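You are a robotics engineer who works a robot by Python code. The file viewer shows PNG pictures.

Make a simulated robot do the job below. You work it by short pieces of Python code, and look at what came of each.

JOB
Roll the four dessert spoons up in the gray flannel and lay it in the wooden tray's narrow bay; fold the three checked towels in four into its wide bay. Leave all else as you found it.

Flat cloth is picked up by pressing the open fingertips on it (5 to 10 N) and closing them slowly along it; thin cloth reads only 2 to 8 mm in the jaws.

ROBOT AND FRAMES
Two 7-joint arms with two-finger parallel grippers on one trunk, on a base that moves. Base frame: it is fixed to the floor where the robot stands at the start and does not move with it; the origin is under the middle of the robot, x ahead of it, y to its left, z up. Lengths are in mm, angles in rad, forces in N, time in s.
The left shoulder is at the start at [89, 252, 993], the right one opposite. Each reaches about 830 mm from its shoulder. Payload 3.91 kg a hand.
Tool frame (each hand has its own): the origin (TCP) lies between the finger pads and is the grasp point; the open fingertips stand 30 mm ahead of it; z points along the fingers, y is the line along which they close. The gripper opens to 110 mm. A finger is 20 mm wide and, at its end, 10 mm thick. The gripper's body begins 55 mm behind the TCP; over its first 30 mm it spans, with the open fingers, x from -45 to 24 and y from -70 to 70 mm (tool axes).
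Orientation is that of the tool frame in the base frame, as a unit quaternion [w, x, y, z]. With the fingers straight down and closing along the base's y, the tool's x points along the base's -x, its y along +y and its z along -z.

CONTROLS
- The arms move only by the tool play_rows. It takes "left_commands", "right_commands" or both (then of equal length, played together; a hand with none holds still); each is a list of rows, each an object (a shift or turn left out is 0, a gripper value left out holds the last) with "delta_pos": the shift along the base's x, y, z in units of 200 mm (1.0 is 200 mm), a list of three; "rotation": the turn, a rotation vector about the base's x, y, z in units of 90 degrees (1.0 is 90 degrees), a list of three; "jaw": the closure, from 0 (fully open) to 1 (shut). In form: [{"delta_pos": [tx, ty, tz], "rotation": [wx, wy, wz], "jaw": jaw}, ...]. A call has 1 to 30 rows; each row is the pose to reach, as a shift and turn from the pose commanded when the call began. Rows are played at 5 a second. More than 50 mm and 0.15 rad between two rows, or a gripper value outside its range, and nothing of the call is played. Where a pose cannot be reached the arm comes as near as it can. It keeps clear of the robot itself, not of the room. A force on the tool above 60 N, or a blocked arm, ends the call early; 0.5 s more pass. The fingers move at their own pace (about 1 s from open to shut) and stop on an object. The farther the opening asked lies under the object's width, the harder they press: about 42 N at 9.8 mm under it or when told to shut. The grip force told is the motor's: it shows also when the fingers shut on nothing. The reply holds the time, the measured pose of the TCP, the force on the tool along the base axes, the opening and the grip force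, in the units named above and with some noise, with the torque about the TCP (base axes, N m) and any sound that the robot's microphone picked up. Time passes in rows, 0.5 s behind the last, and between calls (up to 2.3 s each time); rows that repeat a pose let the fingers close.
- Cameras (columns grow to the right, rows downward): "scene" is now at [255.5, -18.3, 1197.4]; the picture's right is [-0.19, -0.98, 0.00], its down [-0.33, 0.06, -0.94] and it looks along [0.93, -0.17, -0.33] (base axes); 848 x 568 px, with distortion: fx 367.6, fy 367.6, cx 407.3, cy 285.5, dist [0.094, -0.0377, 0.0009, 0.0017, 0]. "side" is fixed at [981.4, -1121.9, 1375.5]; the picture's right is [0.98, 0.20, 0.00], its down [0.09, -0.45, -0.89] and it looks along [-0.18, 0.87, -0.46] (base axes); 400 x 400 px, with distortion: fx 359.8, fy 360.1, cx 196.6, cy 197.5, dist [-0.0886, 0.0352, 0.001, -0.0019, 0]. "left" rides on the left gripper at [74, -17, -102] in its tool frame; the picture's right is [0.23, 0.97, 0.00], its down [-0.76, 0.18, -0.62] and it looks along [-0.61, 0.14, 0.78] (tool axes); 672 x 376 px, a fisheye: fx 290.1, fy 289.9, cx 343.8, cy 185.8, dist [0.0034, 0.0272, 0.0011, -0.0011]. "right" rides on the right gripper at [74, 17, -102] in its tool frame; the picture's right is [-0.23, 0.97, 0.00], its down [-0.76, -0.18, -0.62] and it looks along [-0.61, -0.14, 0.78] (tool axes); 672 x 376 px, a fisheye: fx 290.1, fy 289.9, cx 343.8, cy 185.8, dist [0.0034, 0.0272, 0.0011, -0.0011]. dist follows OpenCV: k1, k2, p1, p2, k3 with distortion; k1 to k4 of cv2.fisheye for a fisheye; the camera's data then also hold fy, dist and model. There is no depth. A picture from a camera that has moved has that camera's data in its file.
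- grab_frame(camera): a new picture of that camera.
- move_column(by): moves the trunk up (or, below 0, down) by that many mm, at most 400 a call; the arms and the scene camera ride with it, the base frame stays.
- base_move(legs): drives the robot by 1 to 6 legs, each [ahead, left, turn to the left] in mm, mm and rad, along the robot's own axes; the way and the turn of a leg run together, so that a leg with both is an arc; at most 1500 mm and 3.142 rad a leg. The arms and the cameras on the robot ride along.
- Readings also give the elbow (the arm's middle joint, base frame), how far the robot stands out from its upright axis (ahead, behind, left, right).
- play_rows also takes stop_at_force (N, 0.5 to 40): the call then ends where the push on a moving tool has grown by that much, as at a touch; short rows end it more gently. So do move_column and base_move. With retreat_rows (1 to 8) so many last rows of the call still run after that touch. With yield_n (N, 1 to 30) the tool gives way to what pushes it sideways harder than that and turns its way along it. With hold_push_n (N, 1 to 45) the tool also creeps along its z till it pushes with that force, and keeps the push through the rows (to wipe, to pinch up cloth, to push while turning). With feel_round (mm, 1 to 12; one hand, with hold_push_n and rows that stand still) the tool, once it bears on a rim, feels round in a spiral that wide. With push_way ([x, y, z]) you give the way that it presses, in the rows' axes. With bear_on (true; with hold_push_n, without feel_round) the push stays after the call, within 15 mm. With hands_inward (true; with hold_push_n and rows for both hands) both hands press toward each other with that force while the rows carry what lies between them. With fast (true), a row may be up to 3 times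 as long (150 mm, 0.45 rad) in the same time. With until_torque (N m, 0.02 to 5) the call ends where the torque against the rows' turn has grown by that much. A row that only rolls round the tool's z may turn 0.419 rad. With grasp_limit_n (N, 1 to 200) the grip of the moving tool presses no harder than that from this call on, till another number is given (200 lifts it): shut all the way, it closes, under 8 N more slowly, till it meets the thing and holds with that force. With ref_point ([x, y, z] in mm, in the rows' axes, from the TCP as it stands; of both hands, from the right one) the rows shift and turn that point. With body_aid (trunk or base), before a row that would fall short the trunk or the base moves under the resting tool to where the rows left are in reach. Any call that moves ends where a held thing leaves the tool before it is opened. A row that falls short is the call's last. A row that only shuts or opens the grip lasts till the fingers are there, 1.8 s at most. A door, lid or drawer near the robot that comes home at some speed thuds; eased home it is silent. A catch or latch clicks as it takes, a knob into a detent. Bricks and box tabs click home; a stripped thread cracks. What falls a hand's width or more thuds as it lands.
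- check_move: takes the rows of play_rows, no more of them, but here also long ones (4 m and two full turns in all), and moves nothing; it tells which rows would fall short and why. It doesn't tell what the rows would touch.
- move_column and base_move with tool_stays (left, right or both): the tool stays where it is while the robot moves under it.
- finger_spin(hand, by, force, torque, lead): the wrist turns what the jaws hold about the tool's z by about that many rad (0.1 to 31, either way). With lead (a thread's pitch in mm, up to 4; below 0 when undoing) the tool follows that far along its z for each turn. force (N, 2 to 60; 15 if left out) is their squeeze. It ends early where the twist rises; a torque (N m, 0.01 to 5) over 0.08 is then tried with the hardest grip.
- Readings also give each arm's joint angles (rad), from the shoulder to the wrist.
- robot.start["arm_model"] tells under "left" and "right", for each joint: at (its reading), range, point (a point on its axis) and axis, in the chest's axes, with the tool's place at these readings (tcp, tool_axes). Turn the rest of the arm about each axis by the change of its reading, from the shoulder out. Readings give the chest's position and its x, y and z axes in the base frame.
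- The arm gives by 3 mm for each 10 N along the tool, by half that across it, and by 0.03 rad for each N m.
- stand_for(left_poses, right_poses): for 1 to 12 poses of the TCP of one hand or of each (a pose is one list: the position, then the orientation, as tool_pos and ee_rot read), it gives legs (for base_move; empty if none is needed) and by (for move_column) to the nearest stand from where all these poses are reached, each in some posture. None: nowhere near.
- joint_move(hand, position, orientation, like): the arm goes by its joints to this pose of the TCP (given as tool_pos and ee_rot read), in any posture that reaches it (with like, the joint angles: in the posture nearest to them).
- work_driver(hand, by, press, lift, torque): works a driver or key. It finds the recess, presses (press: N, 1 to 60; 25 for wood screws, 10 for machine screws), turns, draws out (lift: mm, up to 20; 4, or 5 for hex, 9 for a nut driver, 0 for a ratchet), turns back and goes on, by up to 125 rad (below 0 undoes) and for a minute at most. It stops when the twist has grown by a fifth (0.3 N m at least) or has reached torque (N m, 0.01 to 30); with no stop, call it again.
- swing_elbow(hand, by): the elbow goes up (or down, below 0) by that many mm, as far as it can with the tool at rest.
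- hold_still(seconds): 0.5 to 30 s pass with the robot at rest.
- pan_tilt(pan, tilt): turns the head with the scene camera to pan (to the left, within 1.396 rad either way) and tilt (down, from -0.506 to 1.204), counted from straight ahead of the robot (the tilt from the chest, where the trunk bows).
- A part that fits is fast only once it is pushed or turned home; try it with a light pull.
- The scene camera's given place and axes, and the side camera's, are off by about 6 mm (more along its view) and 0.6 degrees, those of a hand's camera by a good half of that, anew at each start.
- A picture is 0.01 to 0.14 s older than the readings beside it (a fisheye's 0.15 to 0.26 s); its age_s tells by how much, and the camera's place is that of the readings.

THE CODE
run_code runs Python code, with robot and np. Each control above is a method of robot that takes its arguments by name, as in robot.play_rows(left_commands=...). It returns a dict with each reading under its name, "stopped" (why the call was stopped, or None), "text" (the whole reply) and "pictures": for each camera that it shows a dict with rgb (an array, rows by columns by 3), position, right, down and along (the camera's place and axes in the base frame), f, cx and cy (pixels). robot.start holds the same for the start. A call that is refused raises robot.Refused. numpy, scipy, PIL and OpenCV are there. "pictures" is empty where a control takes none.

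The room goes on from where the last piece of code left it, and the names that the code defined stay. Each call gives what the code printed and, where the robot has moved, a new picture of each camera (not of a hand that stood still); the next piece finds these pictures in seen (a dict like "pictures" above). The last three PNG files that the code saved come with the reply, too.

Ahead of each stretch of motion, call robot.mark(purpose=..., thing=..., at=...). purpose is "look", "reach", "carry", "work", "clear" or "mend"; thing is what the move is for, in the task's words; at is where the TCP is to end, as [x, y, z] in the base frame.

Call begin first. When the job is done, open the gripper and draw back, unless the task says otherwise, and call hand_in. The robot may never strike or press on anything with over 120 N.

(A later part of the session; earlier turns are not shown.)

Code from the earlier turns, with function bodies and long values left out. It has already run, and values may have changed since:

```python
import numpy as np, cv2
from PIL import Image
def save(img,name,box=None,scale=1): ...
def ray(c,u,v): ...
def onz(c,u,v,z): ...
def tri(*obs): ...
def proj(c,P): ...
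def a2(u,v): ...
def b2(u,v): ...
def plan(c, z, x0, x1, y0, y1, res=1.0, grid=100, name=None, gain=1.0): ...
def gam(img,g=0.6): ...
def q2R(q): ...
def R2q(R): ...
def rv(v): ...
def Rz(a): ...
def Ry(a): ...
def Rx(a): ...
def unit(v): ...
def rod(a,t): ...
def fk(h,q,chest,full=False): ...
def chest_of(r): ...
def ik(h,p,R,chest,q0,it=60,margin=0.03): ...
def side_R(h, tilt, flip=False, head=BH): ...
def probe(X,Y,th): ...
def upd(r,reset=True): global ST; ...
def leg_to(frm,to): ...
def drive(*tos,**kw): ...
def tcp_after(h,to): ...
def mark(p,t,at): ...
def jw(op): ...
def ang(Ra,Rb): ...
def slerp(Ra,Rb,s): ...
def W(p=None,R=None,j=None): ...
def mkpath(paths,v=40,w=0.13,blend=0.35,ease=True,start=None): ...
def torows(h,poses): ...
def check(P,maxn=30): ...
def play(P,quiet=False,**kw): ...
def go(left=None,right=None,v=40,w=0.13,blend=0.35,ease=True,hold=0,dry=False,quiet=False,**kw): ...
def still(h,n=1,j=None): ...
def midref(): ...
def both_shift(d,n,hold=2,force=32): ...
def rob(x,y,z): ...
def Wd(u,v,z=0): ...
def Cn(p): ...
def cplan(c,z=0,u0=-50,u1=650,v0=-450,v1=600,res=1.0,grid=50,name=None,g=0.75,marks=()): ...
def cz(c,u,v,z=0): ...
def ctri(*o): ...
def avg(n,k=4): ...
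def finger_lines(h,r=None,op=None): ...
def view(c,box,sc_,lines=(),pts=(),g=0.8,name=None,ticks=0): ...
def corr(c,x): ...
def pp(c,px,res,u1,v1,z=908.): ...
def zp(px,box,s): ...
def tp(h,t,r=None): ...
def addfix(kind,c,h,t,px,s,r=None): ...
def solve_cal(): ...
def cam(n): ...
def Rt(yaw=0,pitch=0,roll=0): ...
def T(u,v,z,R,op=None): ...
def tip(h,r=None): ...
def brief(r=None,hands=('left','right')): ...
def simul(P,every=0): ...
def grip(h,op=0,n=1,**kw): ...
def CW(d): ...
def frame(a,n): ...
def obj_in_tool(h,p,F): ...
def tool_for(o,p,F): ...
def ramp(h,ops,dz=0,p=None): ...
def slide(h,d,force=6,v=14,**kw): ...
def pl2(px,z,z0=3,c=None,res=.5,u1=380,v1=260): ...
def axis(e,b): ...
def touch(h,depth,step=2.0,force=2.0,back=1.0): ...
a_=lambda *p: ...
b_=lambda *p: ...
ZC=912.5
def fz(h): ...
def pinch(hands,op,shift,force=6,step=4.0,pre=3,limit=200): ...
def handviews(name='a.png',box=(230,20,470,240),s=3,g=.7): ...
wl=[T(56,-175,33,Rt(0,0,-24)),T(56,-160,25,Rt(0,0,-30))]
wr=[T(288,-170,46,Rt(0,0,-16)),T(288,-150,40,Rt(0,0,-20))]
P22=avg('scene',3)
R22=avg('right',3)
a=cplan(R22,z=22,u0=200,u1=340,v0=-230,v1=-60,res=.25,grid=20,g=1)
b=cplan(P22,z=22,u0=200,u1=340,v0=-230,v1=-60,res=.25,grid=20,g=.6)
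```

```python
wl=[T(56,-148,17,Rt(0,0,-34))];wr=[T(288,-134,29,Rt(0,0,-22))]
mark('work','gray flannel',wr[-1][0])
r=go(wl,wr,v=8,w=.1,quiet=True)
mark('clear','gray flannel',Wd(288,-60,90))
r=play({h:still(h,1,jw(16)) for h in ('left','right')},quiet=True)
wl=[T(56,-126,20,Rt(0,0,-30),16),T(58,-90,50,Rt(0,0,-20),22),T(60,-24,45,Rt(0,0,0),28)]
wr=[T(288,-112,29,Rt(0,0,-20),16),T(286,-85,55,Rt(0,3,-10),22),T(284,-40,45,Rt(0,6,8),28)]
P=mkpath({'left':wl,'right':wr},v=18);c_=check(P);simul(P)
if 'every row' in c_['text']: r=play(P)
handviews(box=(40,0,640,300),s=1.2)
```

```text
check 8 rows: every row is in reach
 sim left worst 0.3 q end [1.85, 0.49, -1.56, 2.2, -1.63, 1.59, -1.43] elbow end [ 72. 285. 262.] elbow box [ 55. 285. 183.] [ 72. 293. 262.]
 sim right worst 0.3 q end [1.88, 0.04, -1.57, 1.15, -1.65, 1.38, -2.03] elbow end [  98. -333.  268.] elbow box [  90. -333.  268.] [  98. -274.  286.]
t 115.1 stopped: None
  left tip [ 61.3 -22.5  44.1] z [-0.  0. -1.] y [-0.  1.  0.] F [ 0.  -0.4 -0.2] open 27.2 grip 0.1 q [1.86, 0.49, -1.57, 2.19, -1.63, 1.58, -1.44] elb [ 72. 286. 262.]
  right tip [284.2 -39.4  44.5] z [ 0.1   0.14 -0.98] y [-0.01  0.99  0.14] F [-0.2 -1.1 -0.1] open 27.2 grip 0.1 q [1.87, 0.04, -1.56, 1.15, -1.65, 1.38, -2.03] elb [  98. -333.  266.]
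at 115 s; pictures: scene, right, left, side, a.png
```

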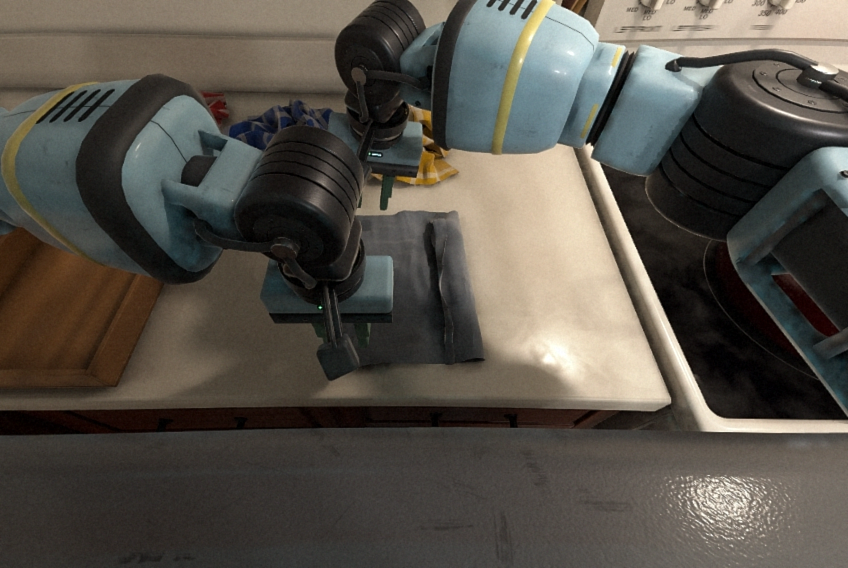

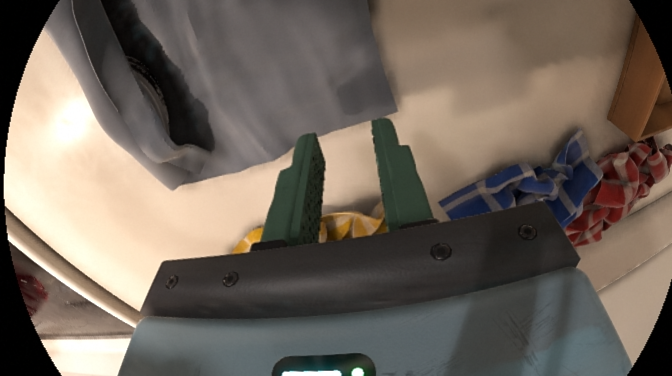

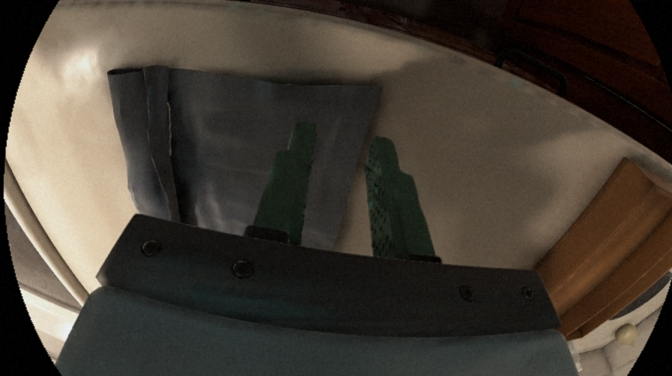

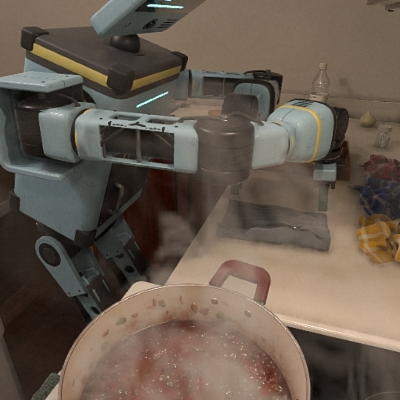

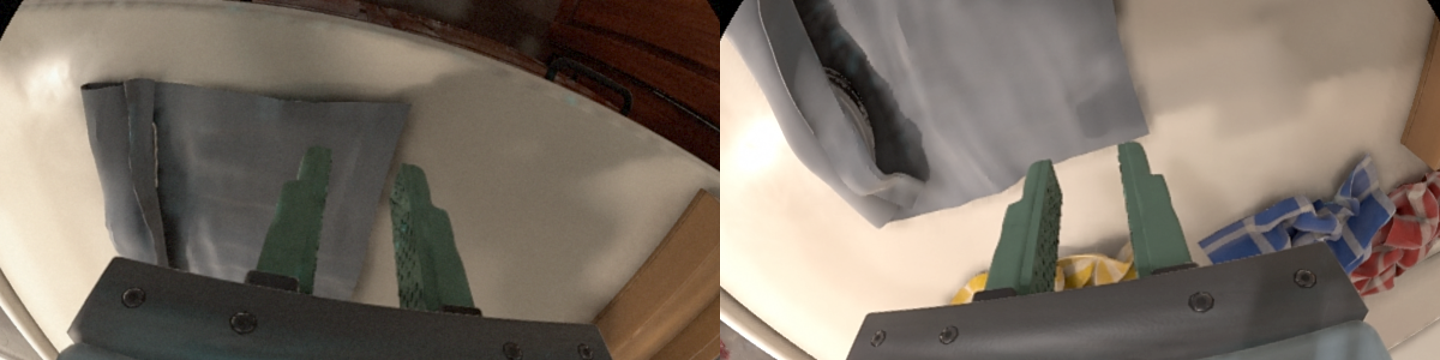

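```python
P23=avg('scene',4);R23=avg('right',4);L23=avg('left',4)
cplan(P23,z=15,u0=20,u1=330,v0=-220,v1=20,res=.3,grid=20,g=.55,name='a.png')
view(R23,(40,0,280,210),5,name='b.png',g=.8)
view(L23,(90,50,270,240),5,name='c.png',g=.5)
```

```text
at 115 s; pictures: a.png, b.png, c.png
```

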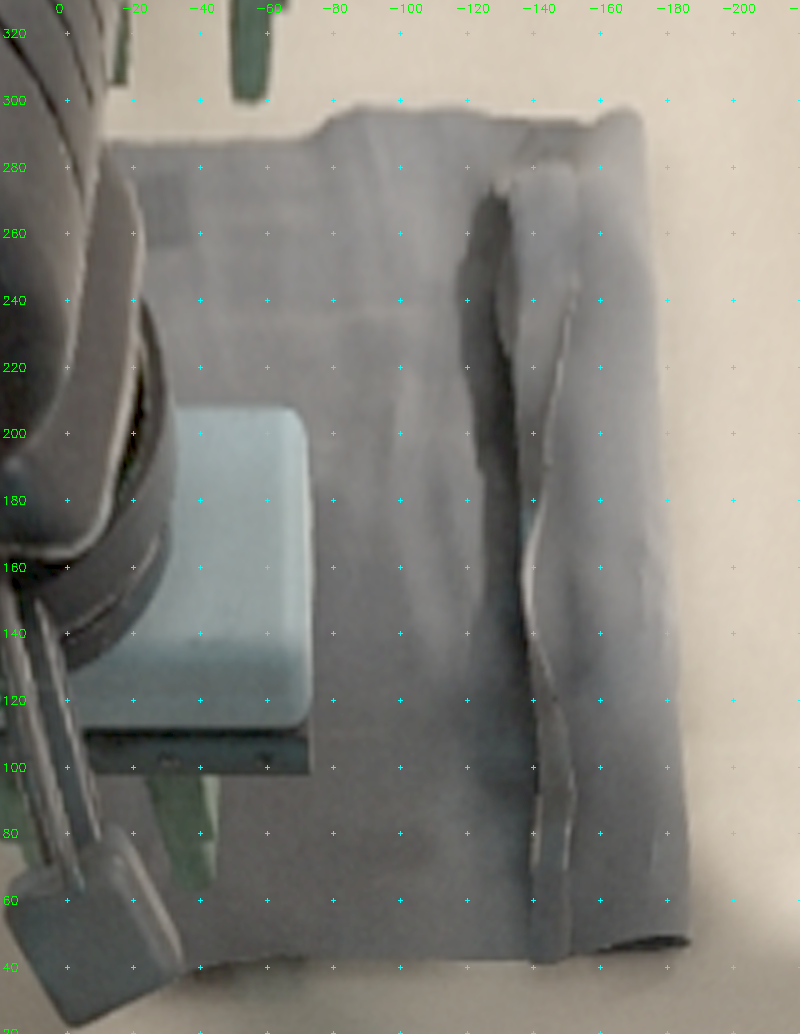

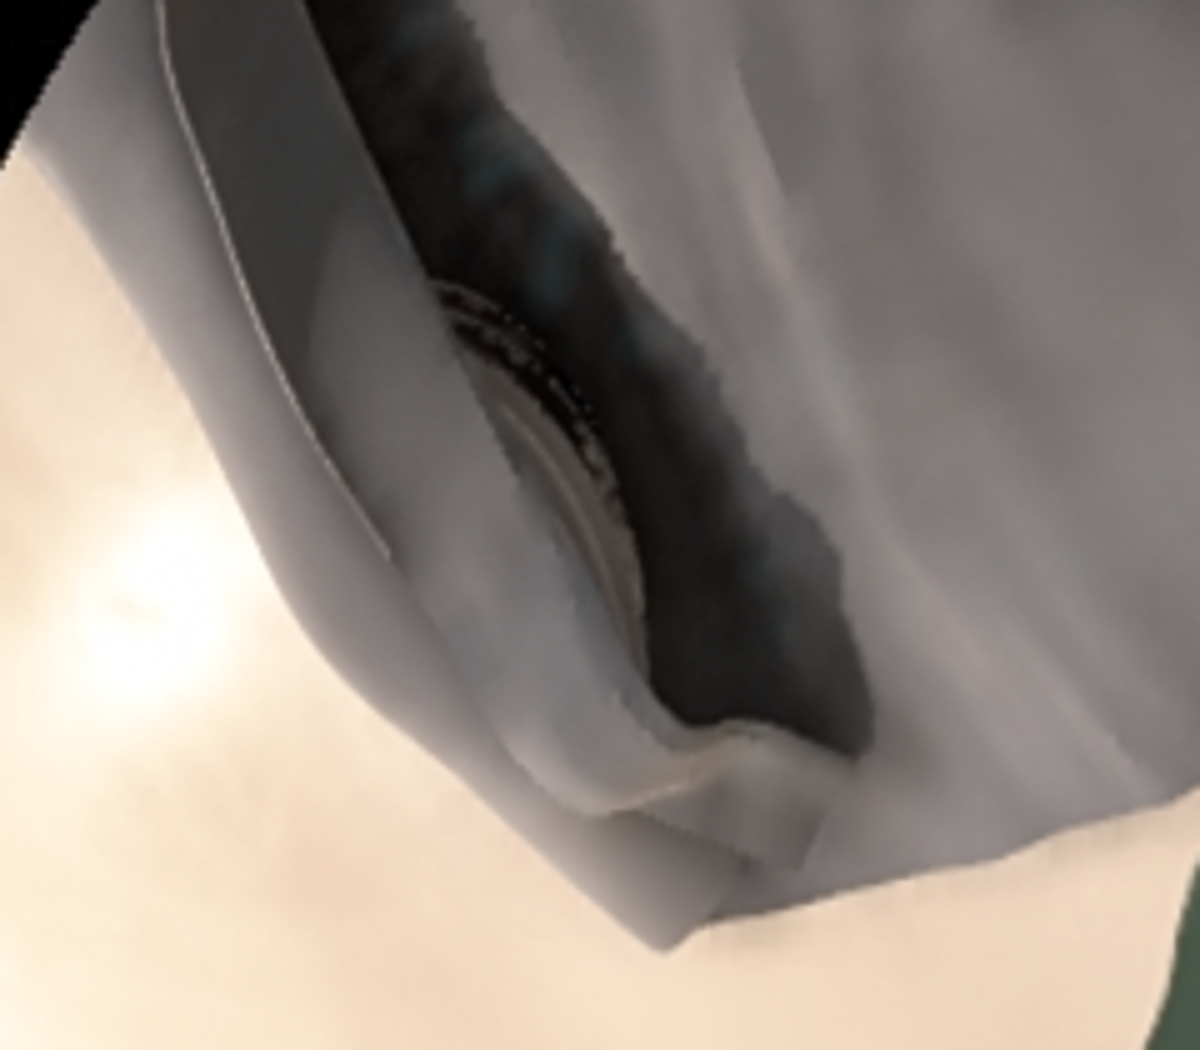

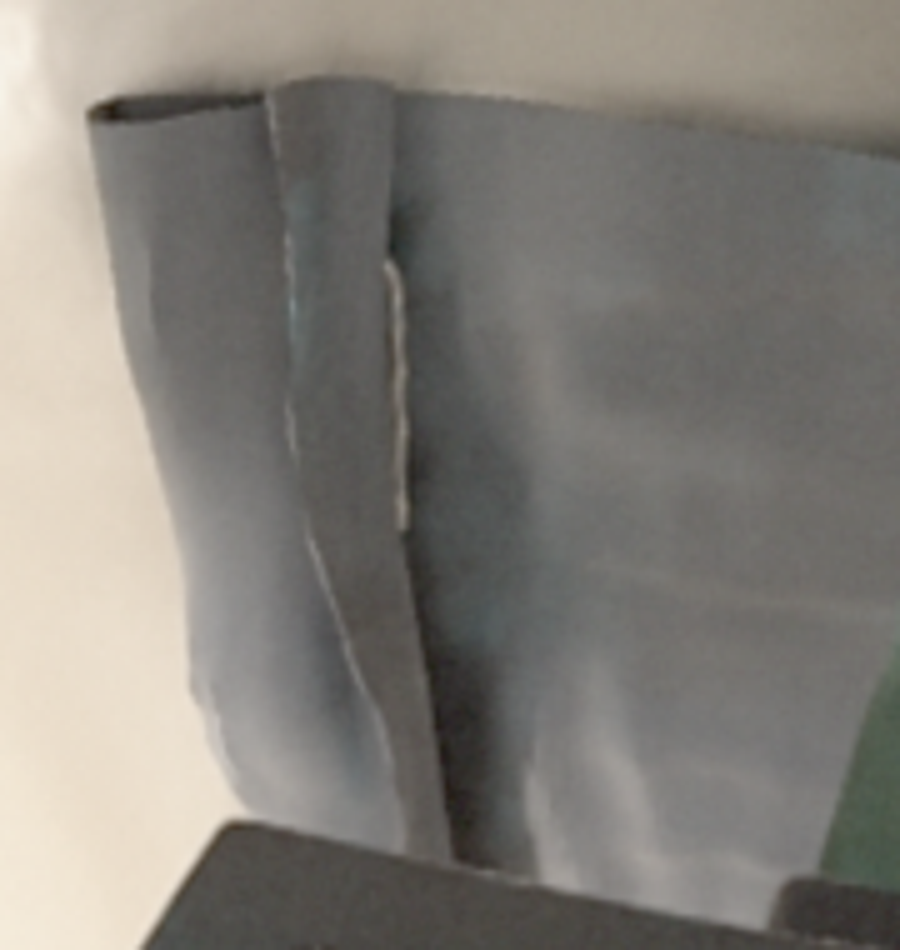

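```python
def curve_match(c1,px1,c2,poly2,zs=np.arange(-3,70,.25)):
    poly2=np.array(poly2,float);t=np.linspace(0,len(poly2)-1,400);dense=np.c_[np.interp(t,np.arange(len(poly2)),poly2[:,0]),np.interp(t,np.arange(len(poly2)),poly2[:,1])]
    o,d=ray(c1,*px1);Pz=o+np.outer((ZC+zs-o[2])/d[2],d);uv=proj(c2,Pz)
    D=np.linalg.norm(uv[:,None]-dense[None],axis=2).min(1);i=D.argmin();return Cn(Pz[i]).round(1),D[i].round(1)
def planpx(c,px,z,res,u1,v1): return proj(c,Wd(u1-px[1]*res,v1-px[0]*res,z))[0]
pr=[zp(p,(40,0),5) for p in [(160,20),(170,80),(205,180),(240,280),(280,380),(330,465),(388,555),(450,660),(520,760),(590,812)]]
for p in [(548,480),(560,400),(572,320),(578,280),(578,200),(572,165)]: print('hem edge',curve_match(P23,planpx(P23,p,15,.3,330,20),R23,pr))
pr=[zp(p,(40,0),5) for p in [(305,0),(370,150),(430,280),(520,480),(600,640),(680,735)]]
for p in [(520,480),(518,400),(514,320),(512,250)]: print('fold',curve_match(P23,planpx(P23,p,15,.3,330,20),R23,pr))
pl_=[zp(p,(90,50),5) for p in [(268,95),(283,200),(290,330),(295,450),(315,560),(350,650),(385,730),(400,830)]]
for p in [(528,600),(535,650),(556,700),(572,780),(570,850),(568,930)]: print('hem edge',curve_match(P23,planpx(P23,p,15,.3,330,20),L23,pl_))
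pl_=[zp(p,(90,50),5) for p in [(395,85),(385,260),(392,420),(402,540),(425,700),(450,860)]]
for p in [(528,650),(534,720),(538,800),(531,900)]: print('fold',curve_match(P23,planpx(P23,p,15,.3,330,20),L23,pl_))
```

```text
hem edge (array([ 169.4, -141.7,   38. ]), np.float64(0.1))
hem edge (array([ 190.3, -144.8,   40.2]), np.float64(0.2))
hem edge (array([ 213.7, -148.3,   39.2]), np.float64(0.2))
hem edge (array([ 227. , -150.3,   37. ]), np.float64(0.1))
hem edge (array([ 248.8, -150.2,   38. ]), np.float64(0.2))
hem edge (array([ 259.5, -148.6,   37.2]), np.float64(0.1))
fold (array([ 179.5, -135.1,   24. ]), np.float64(0.1))
fold (array([ 200.5, -134.2,   27.2]), np.float64(0.1))
fold (array([ 219.2, -132.5,   32.8]), np.float64(0.1))
fold (array([ 236. , -131.6,   36.5]), np.float64(0.2))
hem edge (array([ 139.3, -136.6,   31.8]), np.float64(0.1))
hem edge (array([ 125.5, -138.8,   30.8]), np.float64(0.1))
hem edge (array([ 113.7, -145.4,   26. ]), np.float64(0.0))
hem edge (array([  93.4, -150.9,   20. ]), np.float64(0.1))
hem edge (array([  74. , -150.7,   17.2]), np.float64(0.1))
hem edge (array([  49.9, -150. ,   17.8]), np.float64(0.1))
fold (array([ 134.9, -138.4,   15.2]), np.float64(0.1))
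fold (array([ 116.2, -140.6,   11. ]), np.float64(0.2))
fold (array([  94.3, -142.4,    6.5]), np.float64(0.2))
fold (array([  63.8, -140.2,    6.2]), np.float64(0.1))
at 115 s; pictures: none, as the robot has not moved
```

```python
a=cplan(L23,z=1.5,u0=10,u1=130,v0=-100,v1=60,res=.2,grid=20,g=.55);b=cplan(R23,z=1.5,u0=220,u1=340,v0=-100,v1=60,res=.2,grid=20,g=1.0)
Image.fromarray(np.vstack([b,a])).save('a.png')
```

```text
at 115 s; pictures: a.png
```

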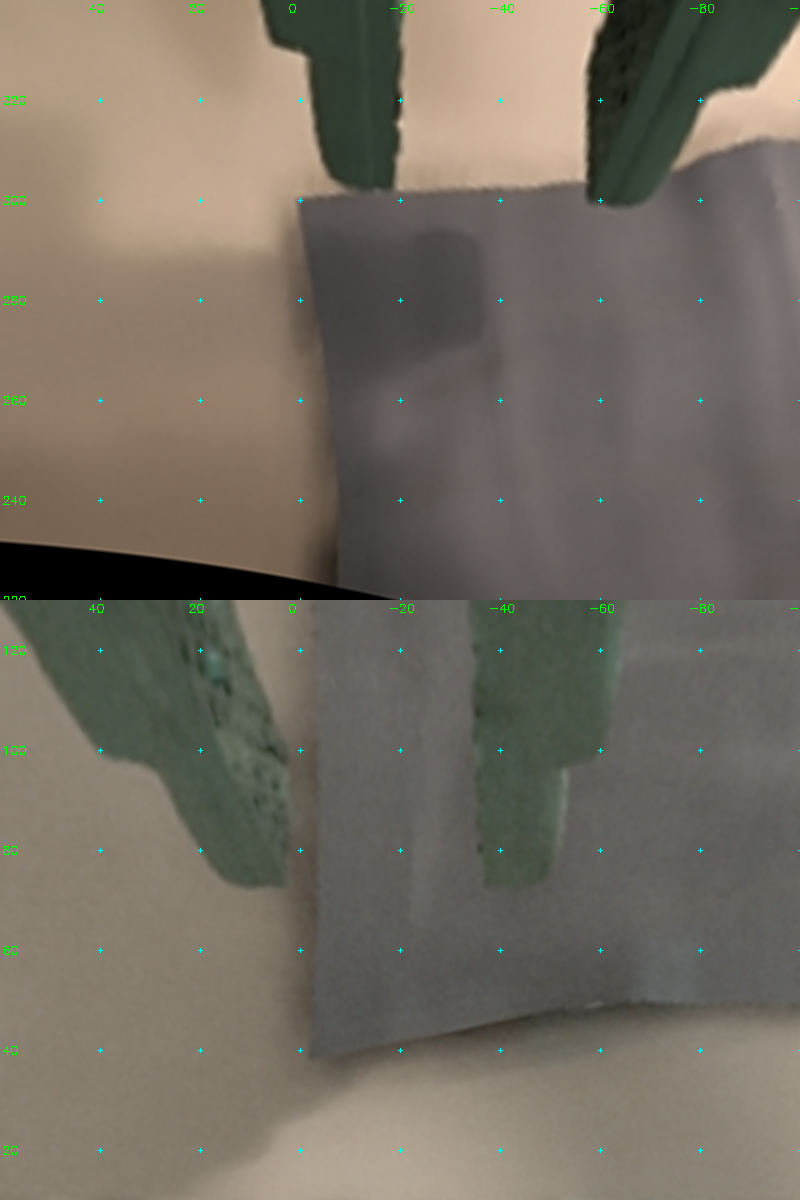

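```python
mark('reach','gray flannel',Wd(286,-18,34))
r=go([T(58,-19,20,Rt(0),20),T(57,-19,4,Rt(0),20)],[T(286,-19,22,Rt(0),20),T(286,-18,4,Rt(0),20)],v=20)
mark('work','gray flannel',Wd(286,-27,31))
r=pinch(('left','right'),20,{'left':[0,-9,0],'right':[0,-9,0]})
handviews()
```

```text
t 116.5 stopped: None
  left tip [ 58.  -18.4   2.6] z [-0.  0. -1.] y [-0.  1.  0.] F [ 0.4 -0.6 -0.1] open 19.3 grip 0.0 q [1.78, 0.5, -1.64, 2.19, -1.74, 1.54, -1.44] elb [ 67. 289. 238.]
  right tip [286.2 -17.5   3.3] z [ 0. -0. -1.] y [ 0.  1. -0.] F [-0.2 -0.6  0.6] open 19.1 grip 0.2 q [1.83, -0.22, -1.62, 0.71, -1.61, 1.48, -2.2] elb [  81. -246.  251.]
t 118.7 stopped: None
  left tip [ 58.4 -27.1   2.6] z [-0.  0. -1.] y [-0.  1.  0.] F [0.2 0.6 6.1] open 0.0 grip 40.2 q [1.78, 0.48, -1.63, 2.17, -1.74, 1.54, -1.44] elb [ 71. 281. 237.]
  right tip [285.9 -25.8   0.6] z [-0.  0. -1.] y [0. 1. 0.] F [-0.4  0.9  6.6] open 1.3 grip 41.8 q [1.82, -0.19, -1.62, 0.76, -1.61, 1.48, -2.19] elb [  85. -258.  250.]
at 119 s; pictures: scene, right, left, side, a.png
```

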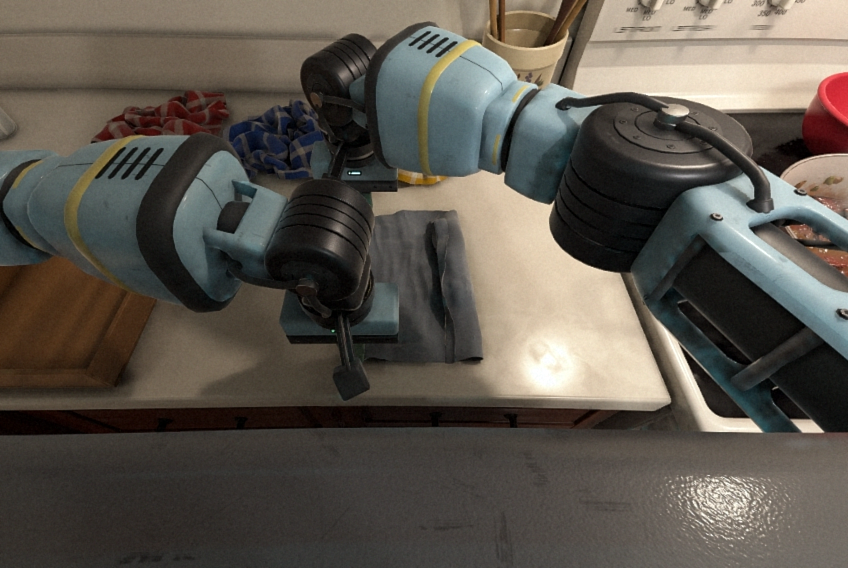

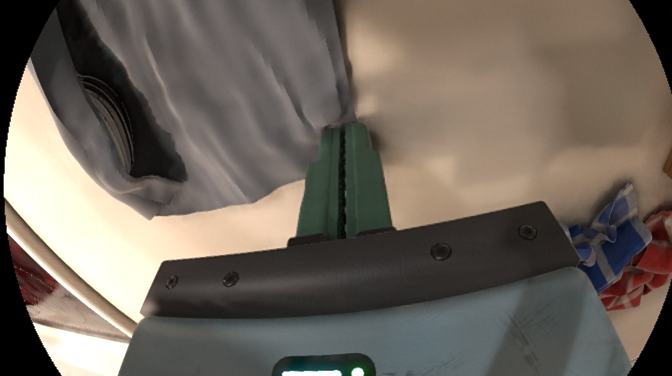

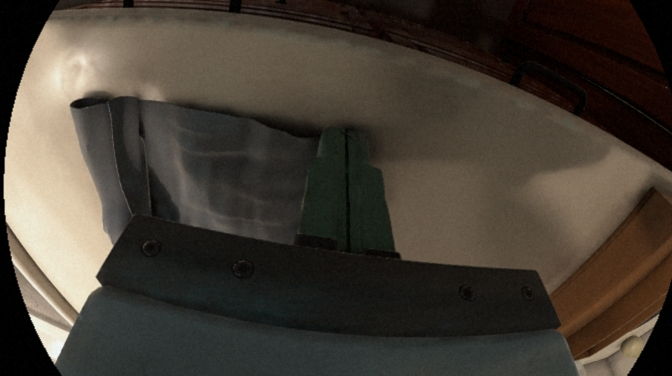

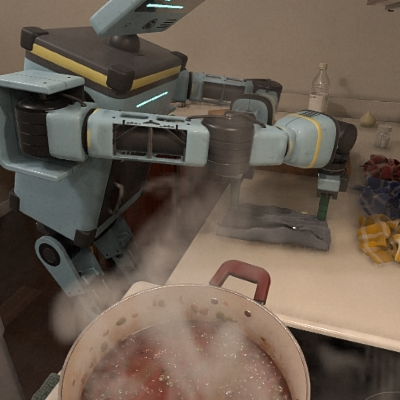

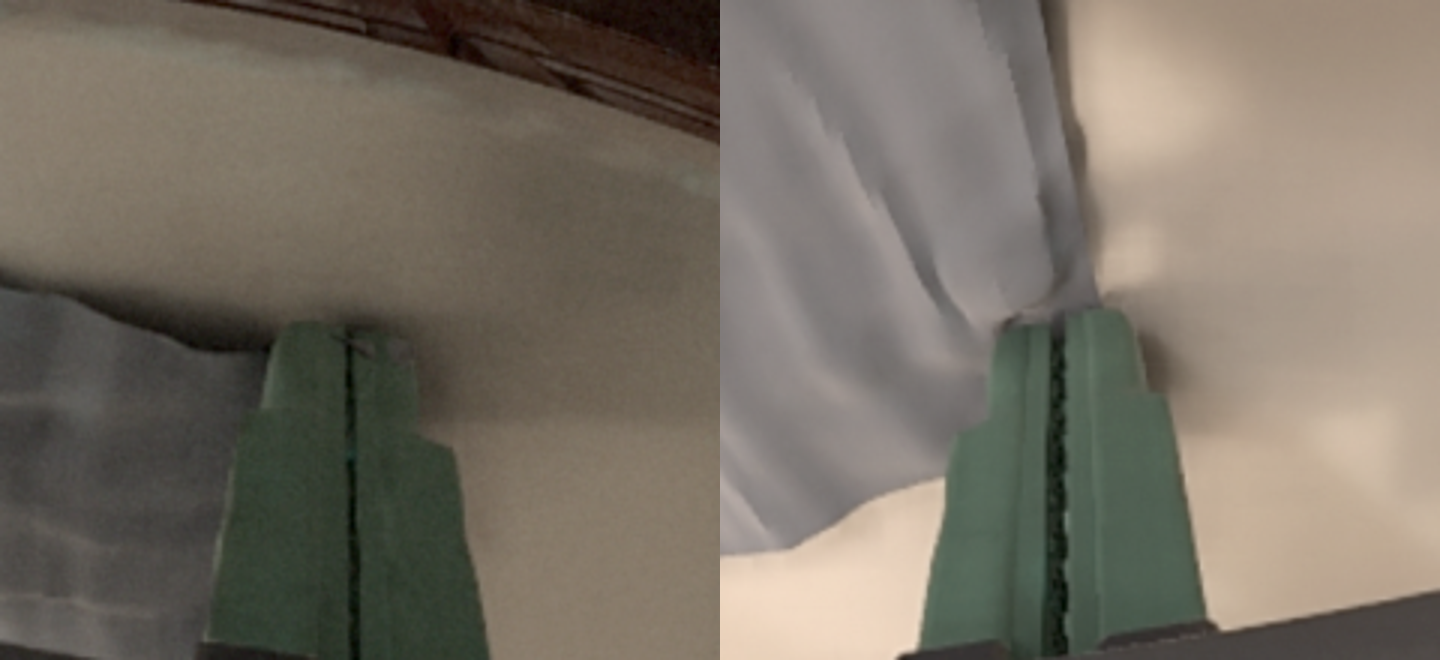

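```python
mark('work','gray flannel',Wd(286,-36,56))
r=go([T(58,-36,26,Rt(0))],[T(286,-36,26,Rt(0))],v=12)
handviews(box=(120,20,470,240),s=2,g=.6)
```

```text
t 120.0 stopped: None
  left tip [ 57.5 -36.6  25.2] z [ 0.01  0.   -1.  ] y [0.01 1.   0.  ] F [ 0.9 -0.4 -0.4] open 0.0 grip 40.1 q [1.82, 0.44, -1.59, 2.18, -1.69, 1.57, -1.42] elb [ 76. 271. 250.]
  right tip [286.6 -36.8  25.7] z [ 0.  0. -1.] y [0. 1. 0.] F [-0.6 -0.4  0.3] open 1.3 grip 41.6 q [1.87, -0.13, -1.6, 0.84, -1.6, 1.51, -2.16] elb [  90. -275.  264.]
at 120 s; pictures: scene, right, left, side, a.png
```

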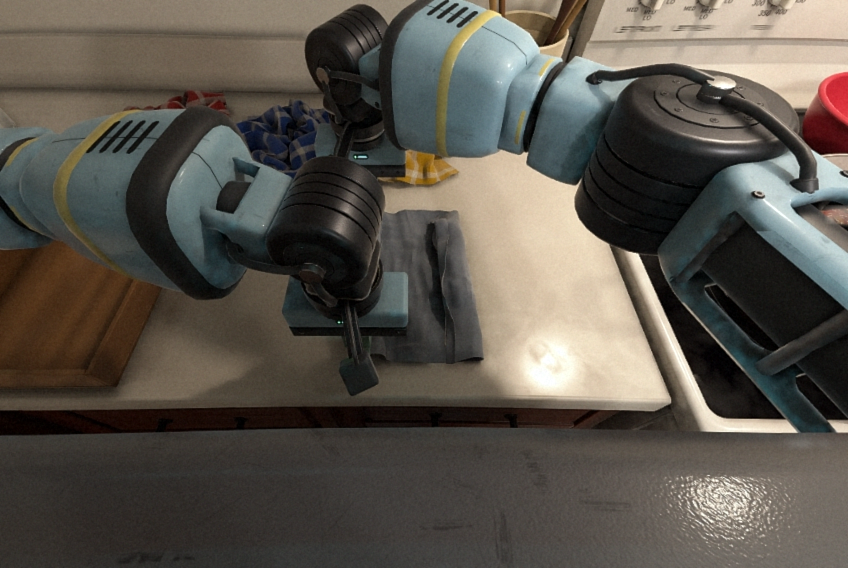

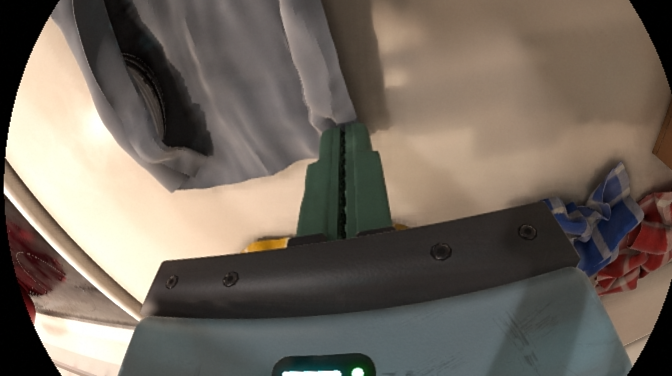

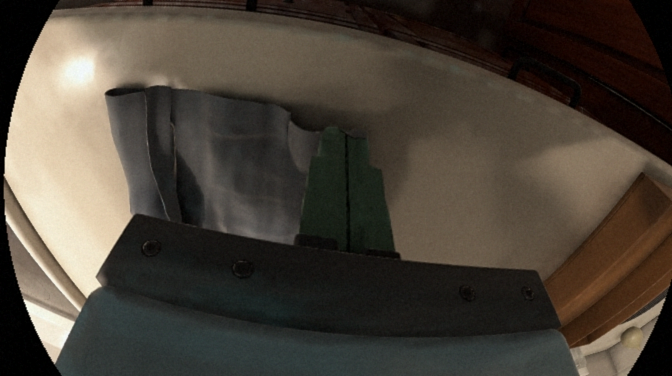

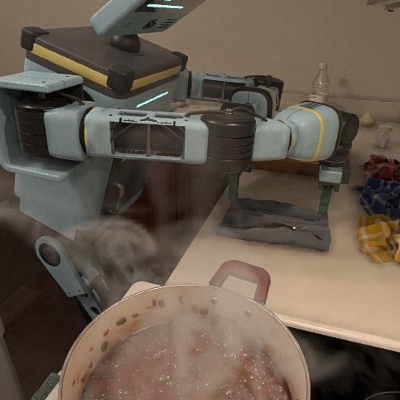

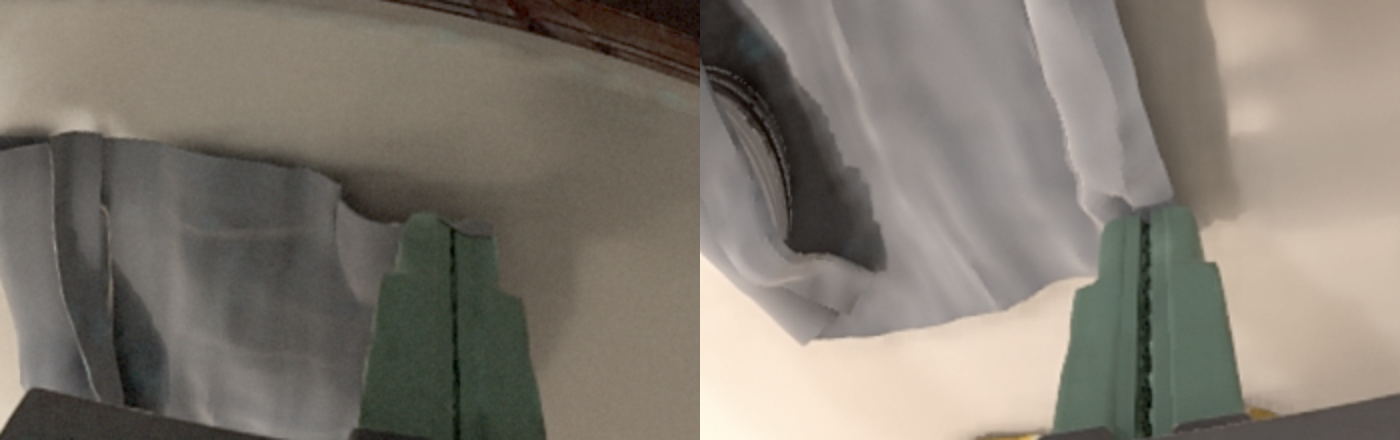

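```python
wl=[T(58,-75,65,Rt(0)),T(58,-140,85,Rt(0)),T(58,-190,62,Rt(0,0,3)),T(58,-215,30,Rt(0,0,5))]
wr=[T(286,-75,65,Rt(0,0,2)),T(286,-140,88,Rt(0,0,8)),T(286,-185,66,Rt(0,0,14)),T(286,-203,34,Rt(0,0,18))]
P=mkpath({'left':wl,'right':wr},v=22,blend=.5)
mark('work','gray flannel',wr[-1][0])
r=play(P)
handviews(box=(170,0,570,260),s=1.8,g=.6)
view(avg('side',4),(200,185,350,275),8,name='b.png')
```

```text
t 123.0 stopped: None
  left tip [  57.7 -215.1   29. ] z [ 0.    0.09 -1.  ] y [0.   1.   0.09] F [ 1.3 -0.1  0.2] open 0.0 grip 38.8 q [1.85, -0.16, -1.61, 1.61, -1.63, 1.63, -1.37] elb [ 88.  73. 259.]
  right tip [ 286.4 -204.4   33.6] z [ 0.01  0.31 -0.95] y [0.   0.95 0.31] F [-1.  -1.5  0.2] open 1.3 grip 41.8 q [1.77, 0.52, -1.44, 1.41, -1.52, 1.35, -2.28] elb [  66. -489.  239.]
at 123 s; pictures: scene, right, left, side, a.png, b.png
```

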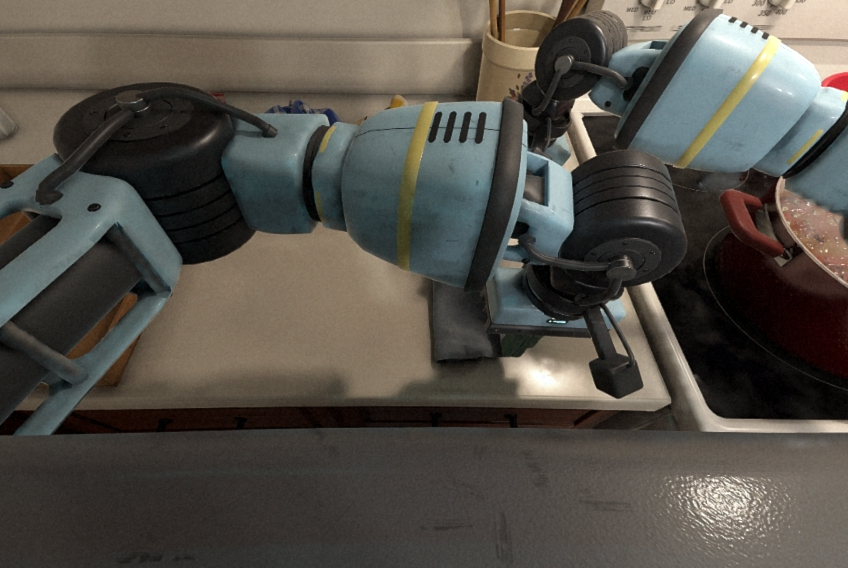

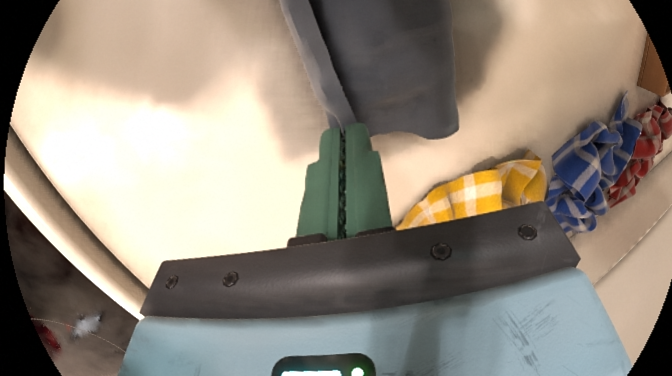

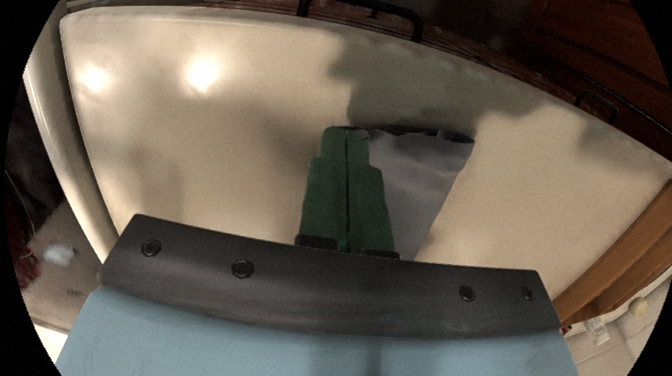

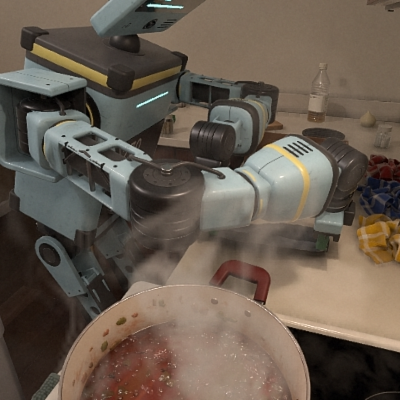

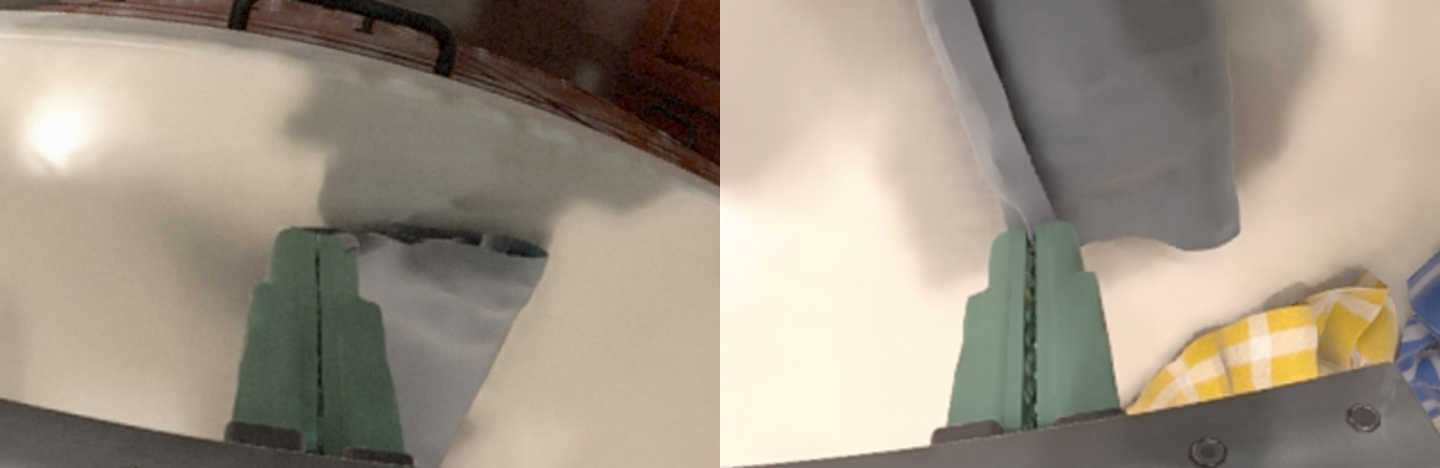

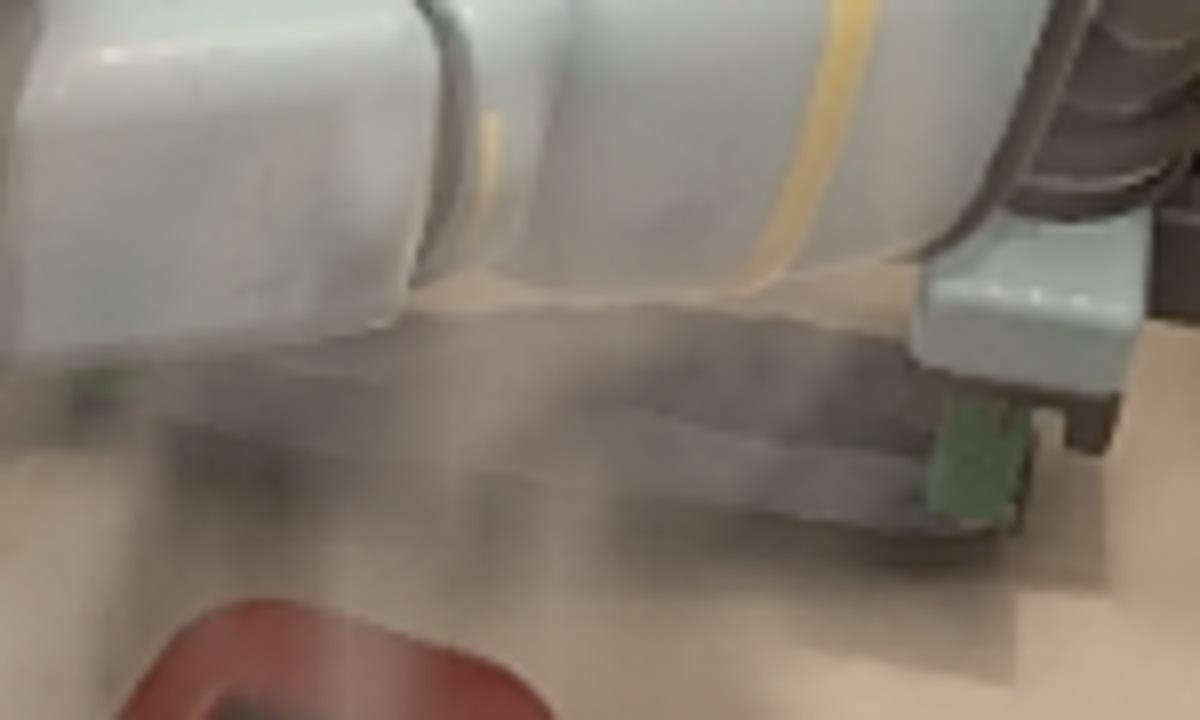

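```python
R24=avg('right',3);L24=avg('left',3)
a=cplan(L24,z=6,u0=10,u1=130,v0=-260,v1=-90,res=.2,grid=20,g=.55);b=cplan(R24,z=15,u0=200,u1=320,v0=-260,v1=-90,res=.2,grid=20,g=1.0)
Image.fromarray(np.vstack([b,a])).save('a.png')
```

```text
at 123 s; pictures: a.png
```

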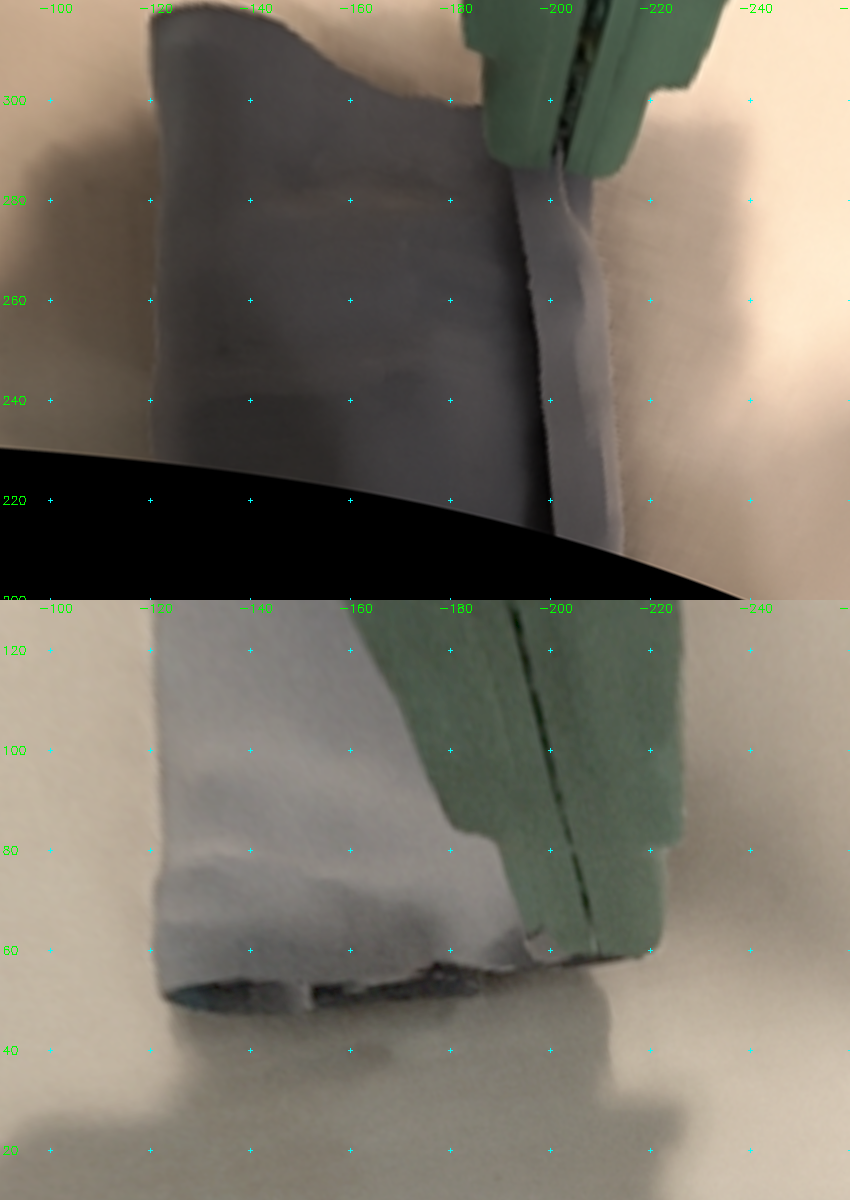

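```python
wl=[T(59,-228,16,Rt(0,0,6)),T(59,-236,6,Rt(0,0,6))];wr=[T(285,-208,20,Rt(0,0,18)),T(285,-209,9,Rt(0,0,18))]
mark('work','gray flannel',wr[-1][0])
r=go(wl,wr,v=9,quiet=True)
mark('clear','gray flannel',Wd(230,-330,150))
r=play({h:still(h,1,jw(14)) for h in ('left','right')},quiet=True)
wl=[T(59,-246,10,Rt(0,0,8),16),T(62,-240,50,Rt(0,0,4),24),T(150,-120,100,Rt(0,0,-10),76)]
wr=[T(285,-226,13,Rt(0,0,18),16),T(280,-250,55,Rt(0,0,10),24),T(215,-345,130,Rt(0,0,0),40)]
P=mkpath({'left':wl,'right':wr},v=30);c_=check(P);simul(P)
if 'every row' in c_['text']: r=play(P)
L25=avg('left',3);R25=avg('right',3);P25=avg('scene',3)
view(L25,(150,0,450,260),4,name='a.png',g=.55);view(R25,(330,0,660,200),4,name='b.png')
```

```text
check 9 rows: every row is in reach
 sim left worst 0.0 q end [1.88, 0.28, -1.42, 1.77, -1.57, 1.54, -1.66] elbow end [ 93. 218. 272.] elbow box [ 75.  35. 250.] [ 99. 218. 273.]
 sim right worst 0.2 q end [2.0, 0.82, -1.47, 1.76, -1.49, 1.71, -2.2] elbow end [  12. -573.  304.] elbow box [  12. -573.  229.] [  59. -500.  304.]
t 127.3 stopped: None
  left tip [ 149.9 -119.9   99.1] z [ 0.01 -0.17 -0.98] y [ 0.    0.98 -0.17] F [ 0.5 -0.7  0.1] open 76.3 grip 0.0 q [1.87, 0.28, -1.42, 1.77, -1.58, 1.54, -1.66] elb [ 92. 219. 272.]
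  right tip [ 215.6 -345.8  129.4] z [ 0.01  0.   -1.  ] y [-0.  1.  0.] F [-0.3 -0.6  0.5] open 38.3 grip 0.1 q [1.99, 0.83, -1.47, 1.76, -1.5, 1.71, -2.2] elb [  11. -574.  305.]
at 127 s; pictures: scene, right, left, side, a.png, b.png
```

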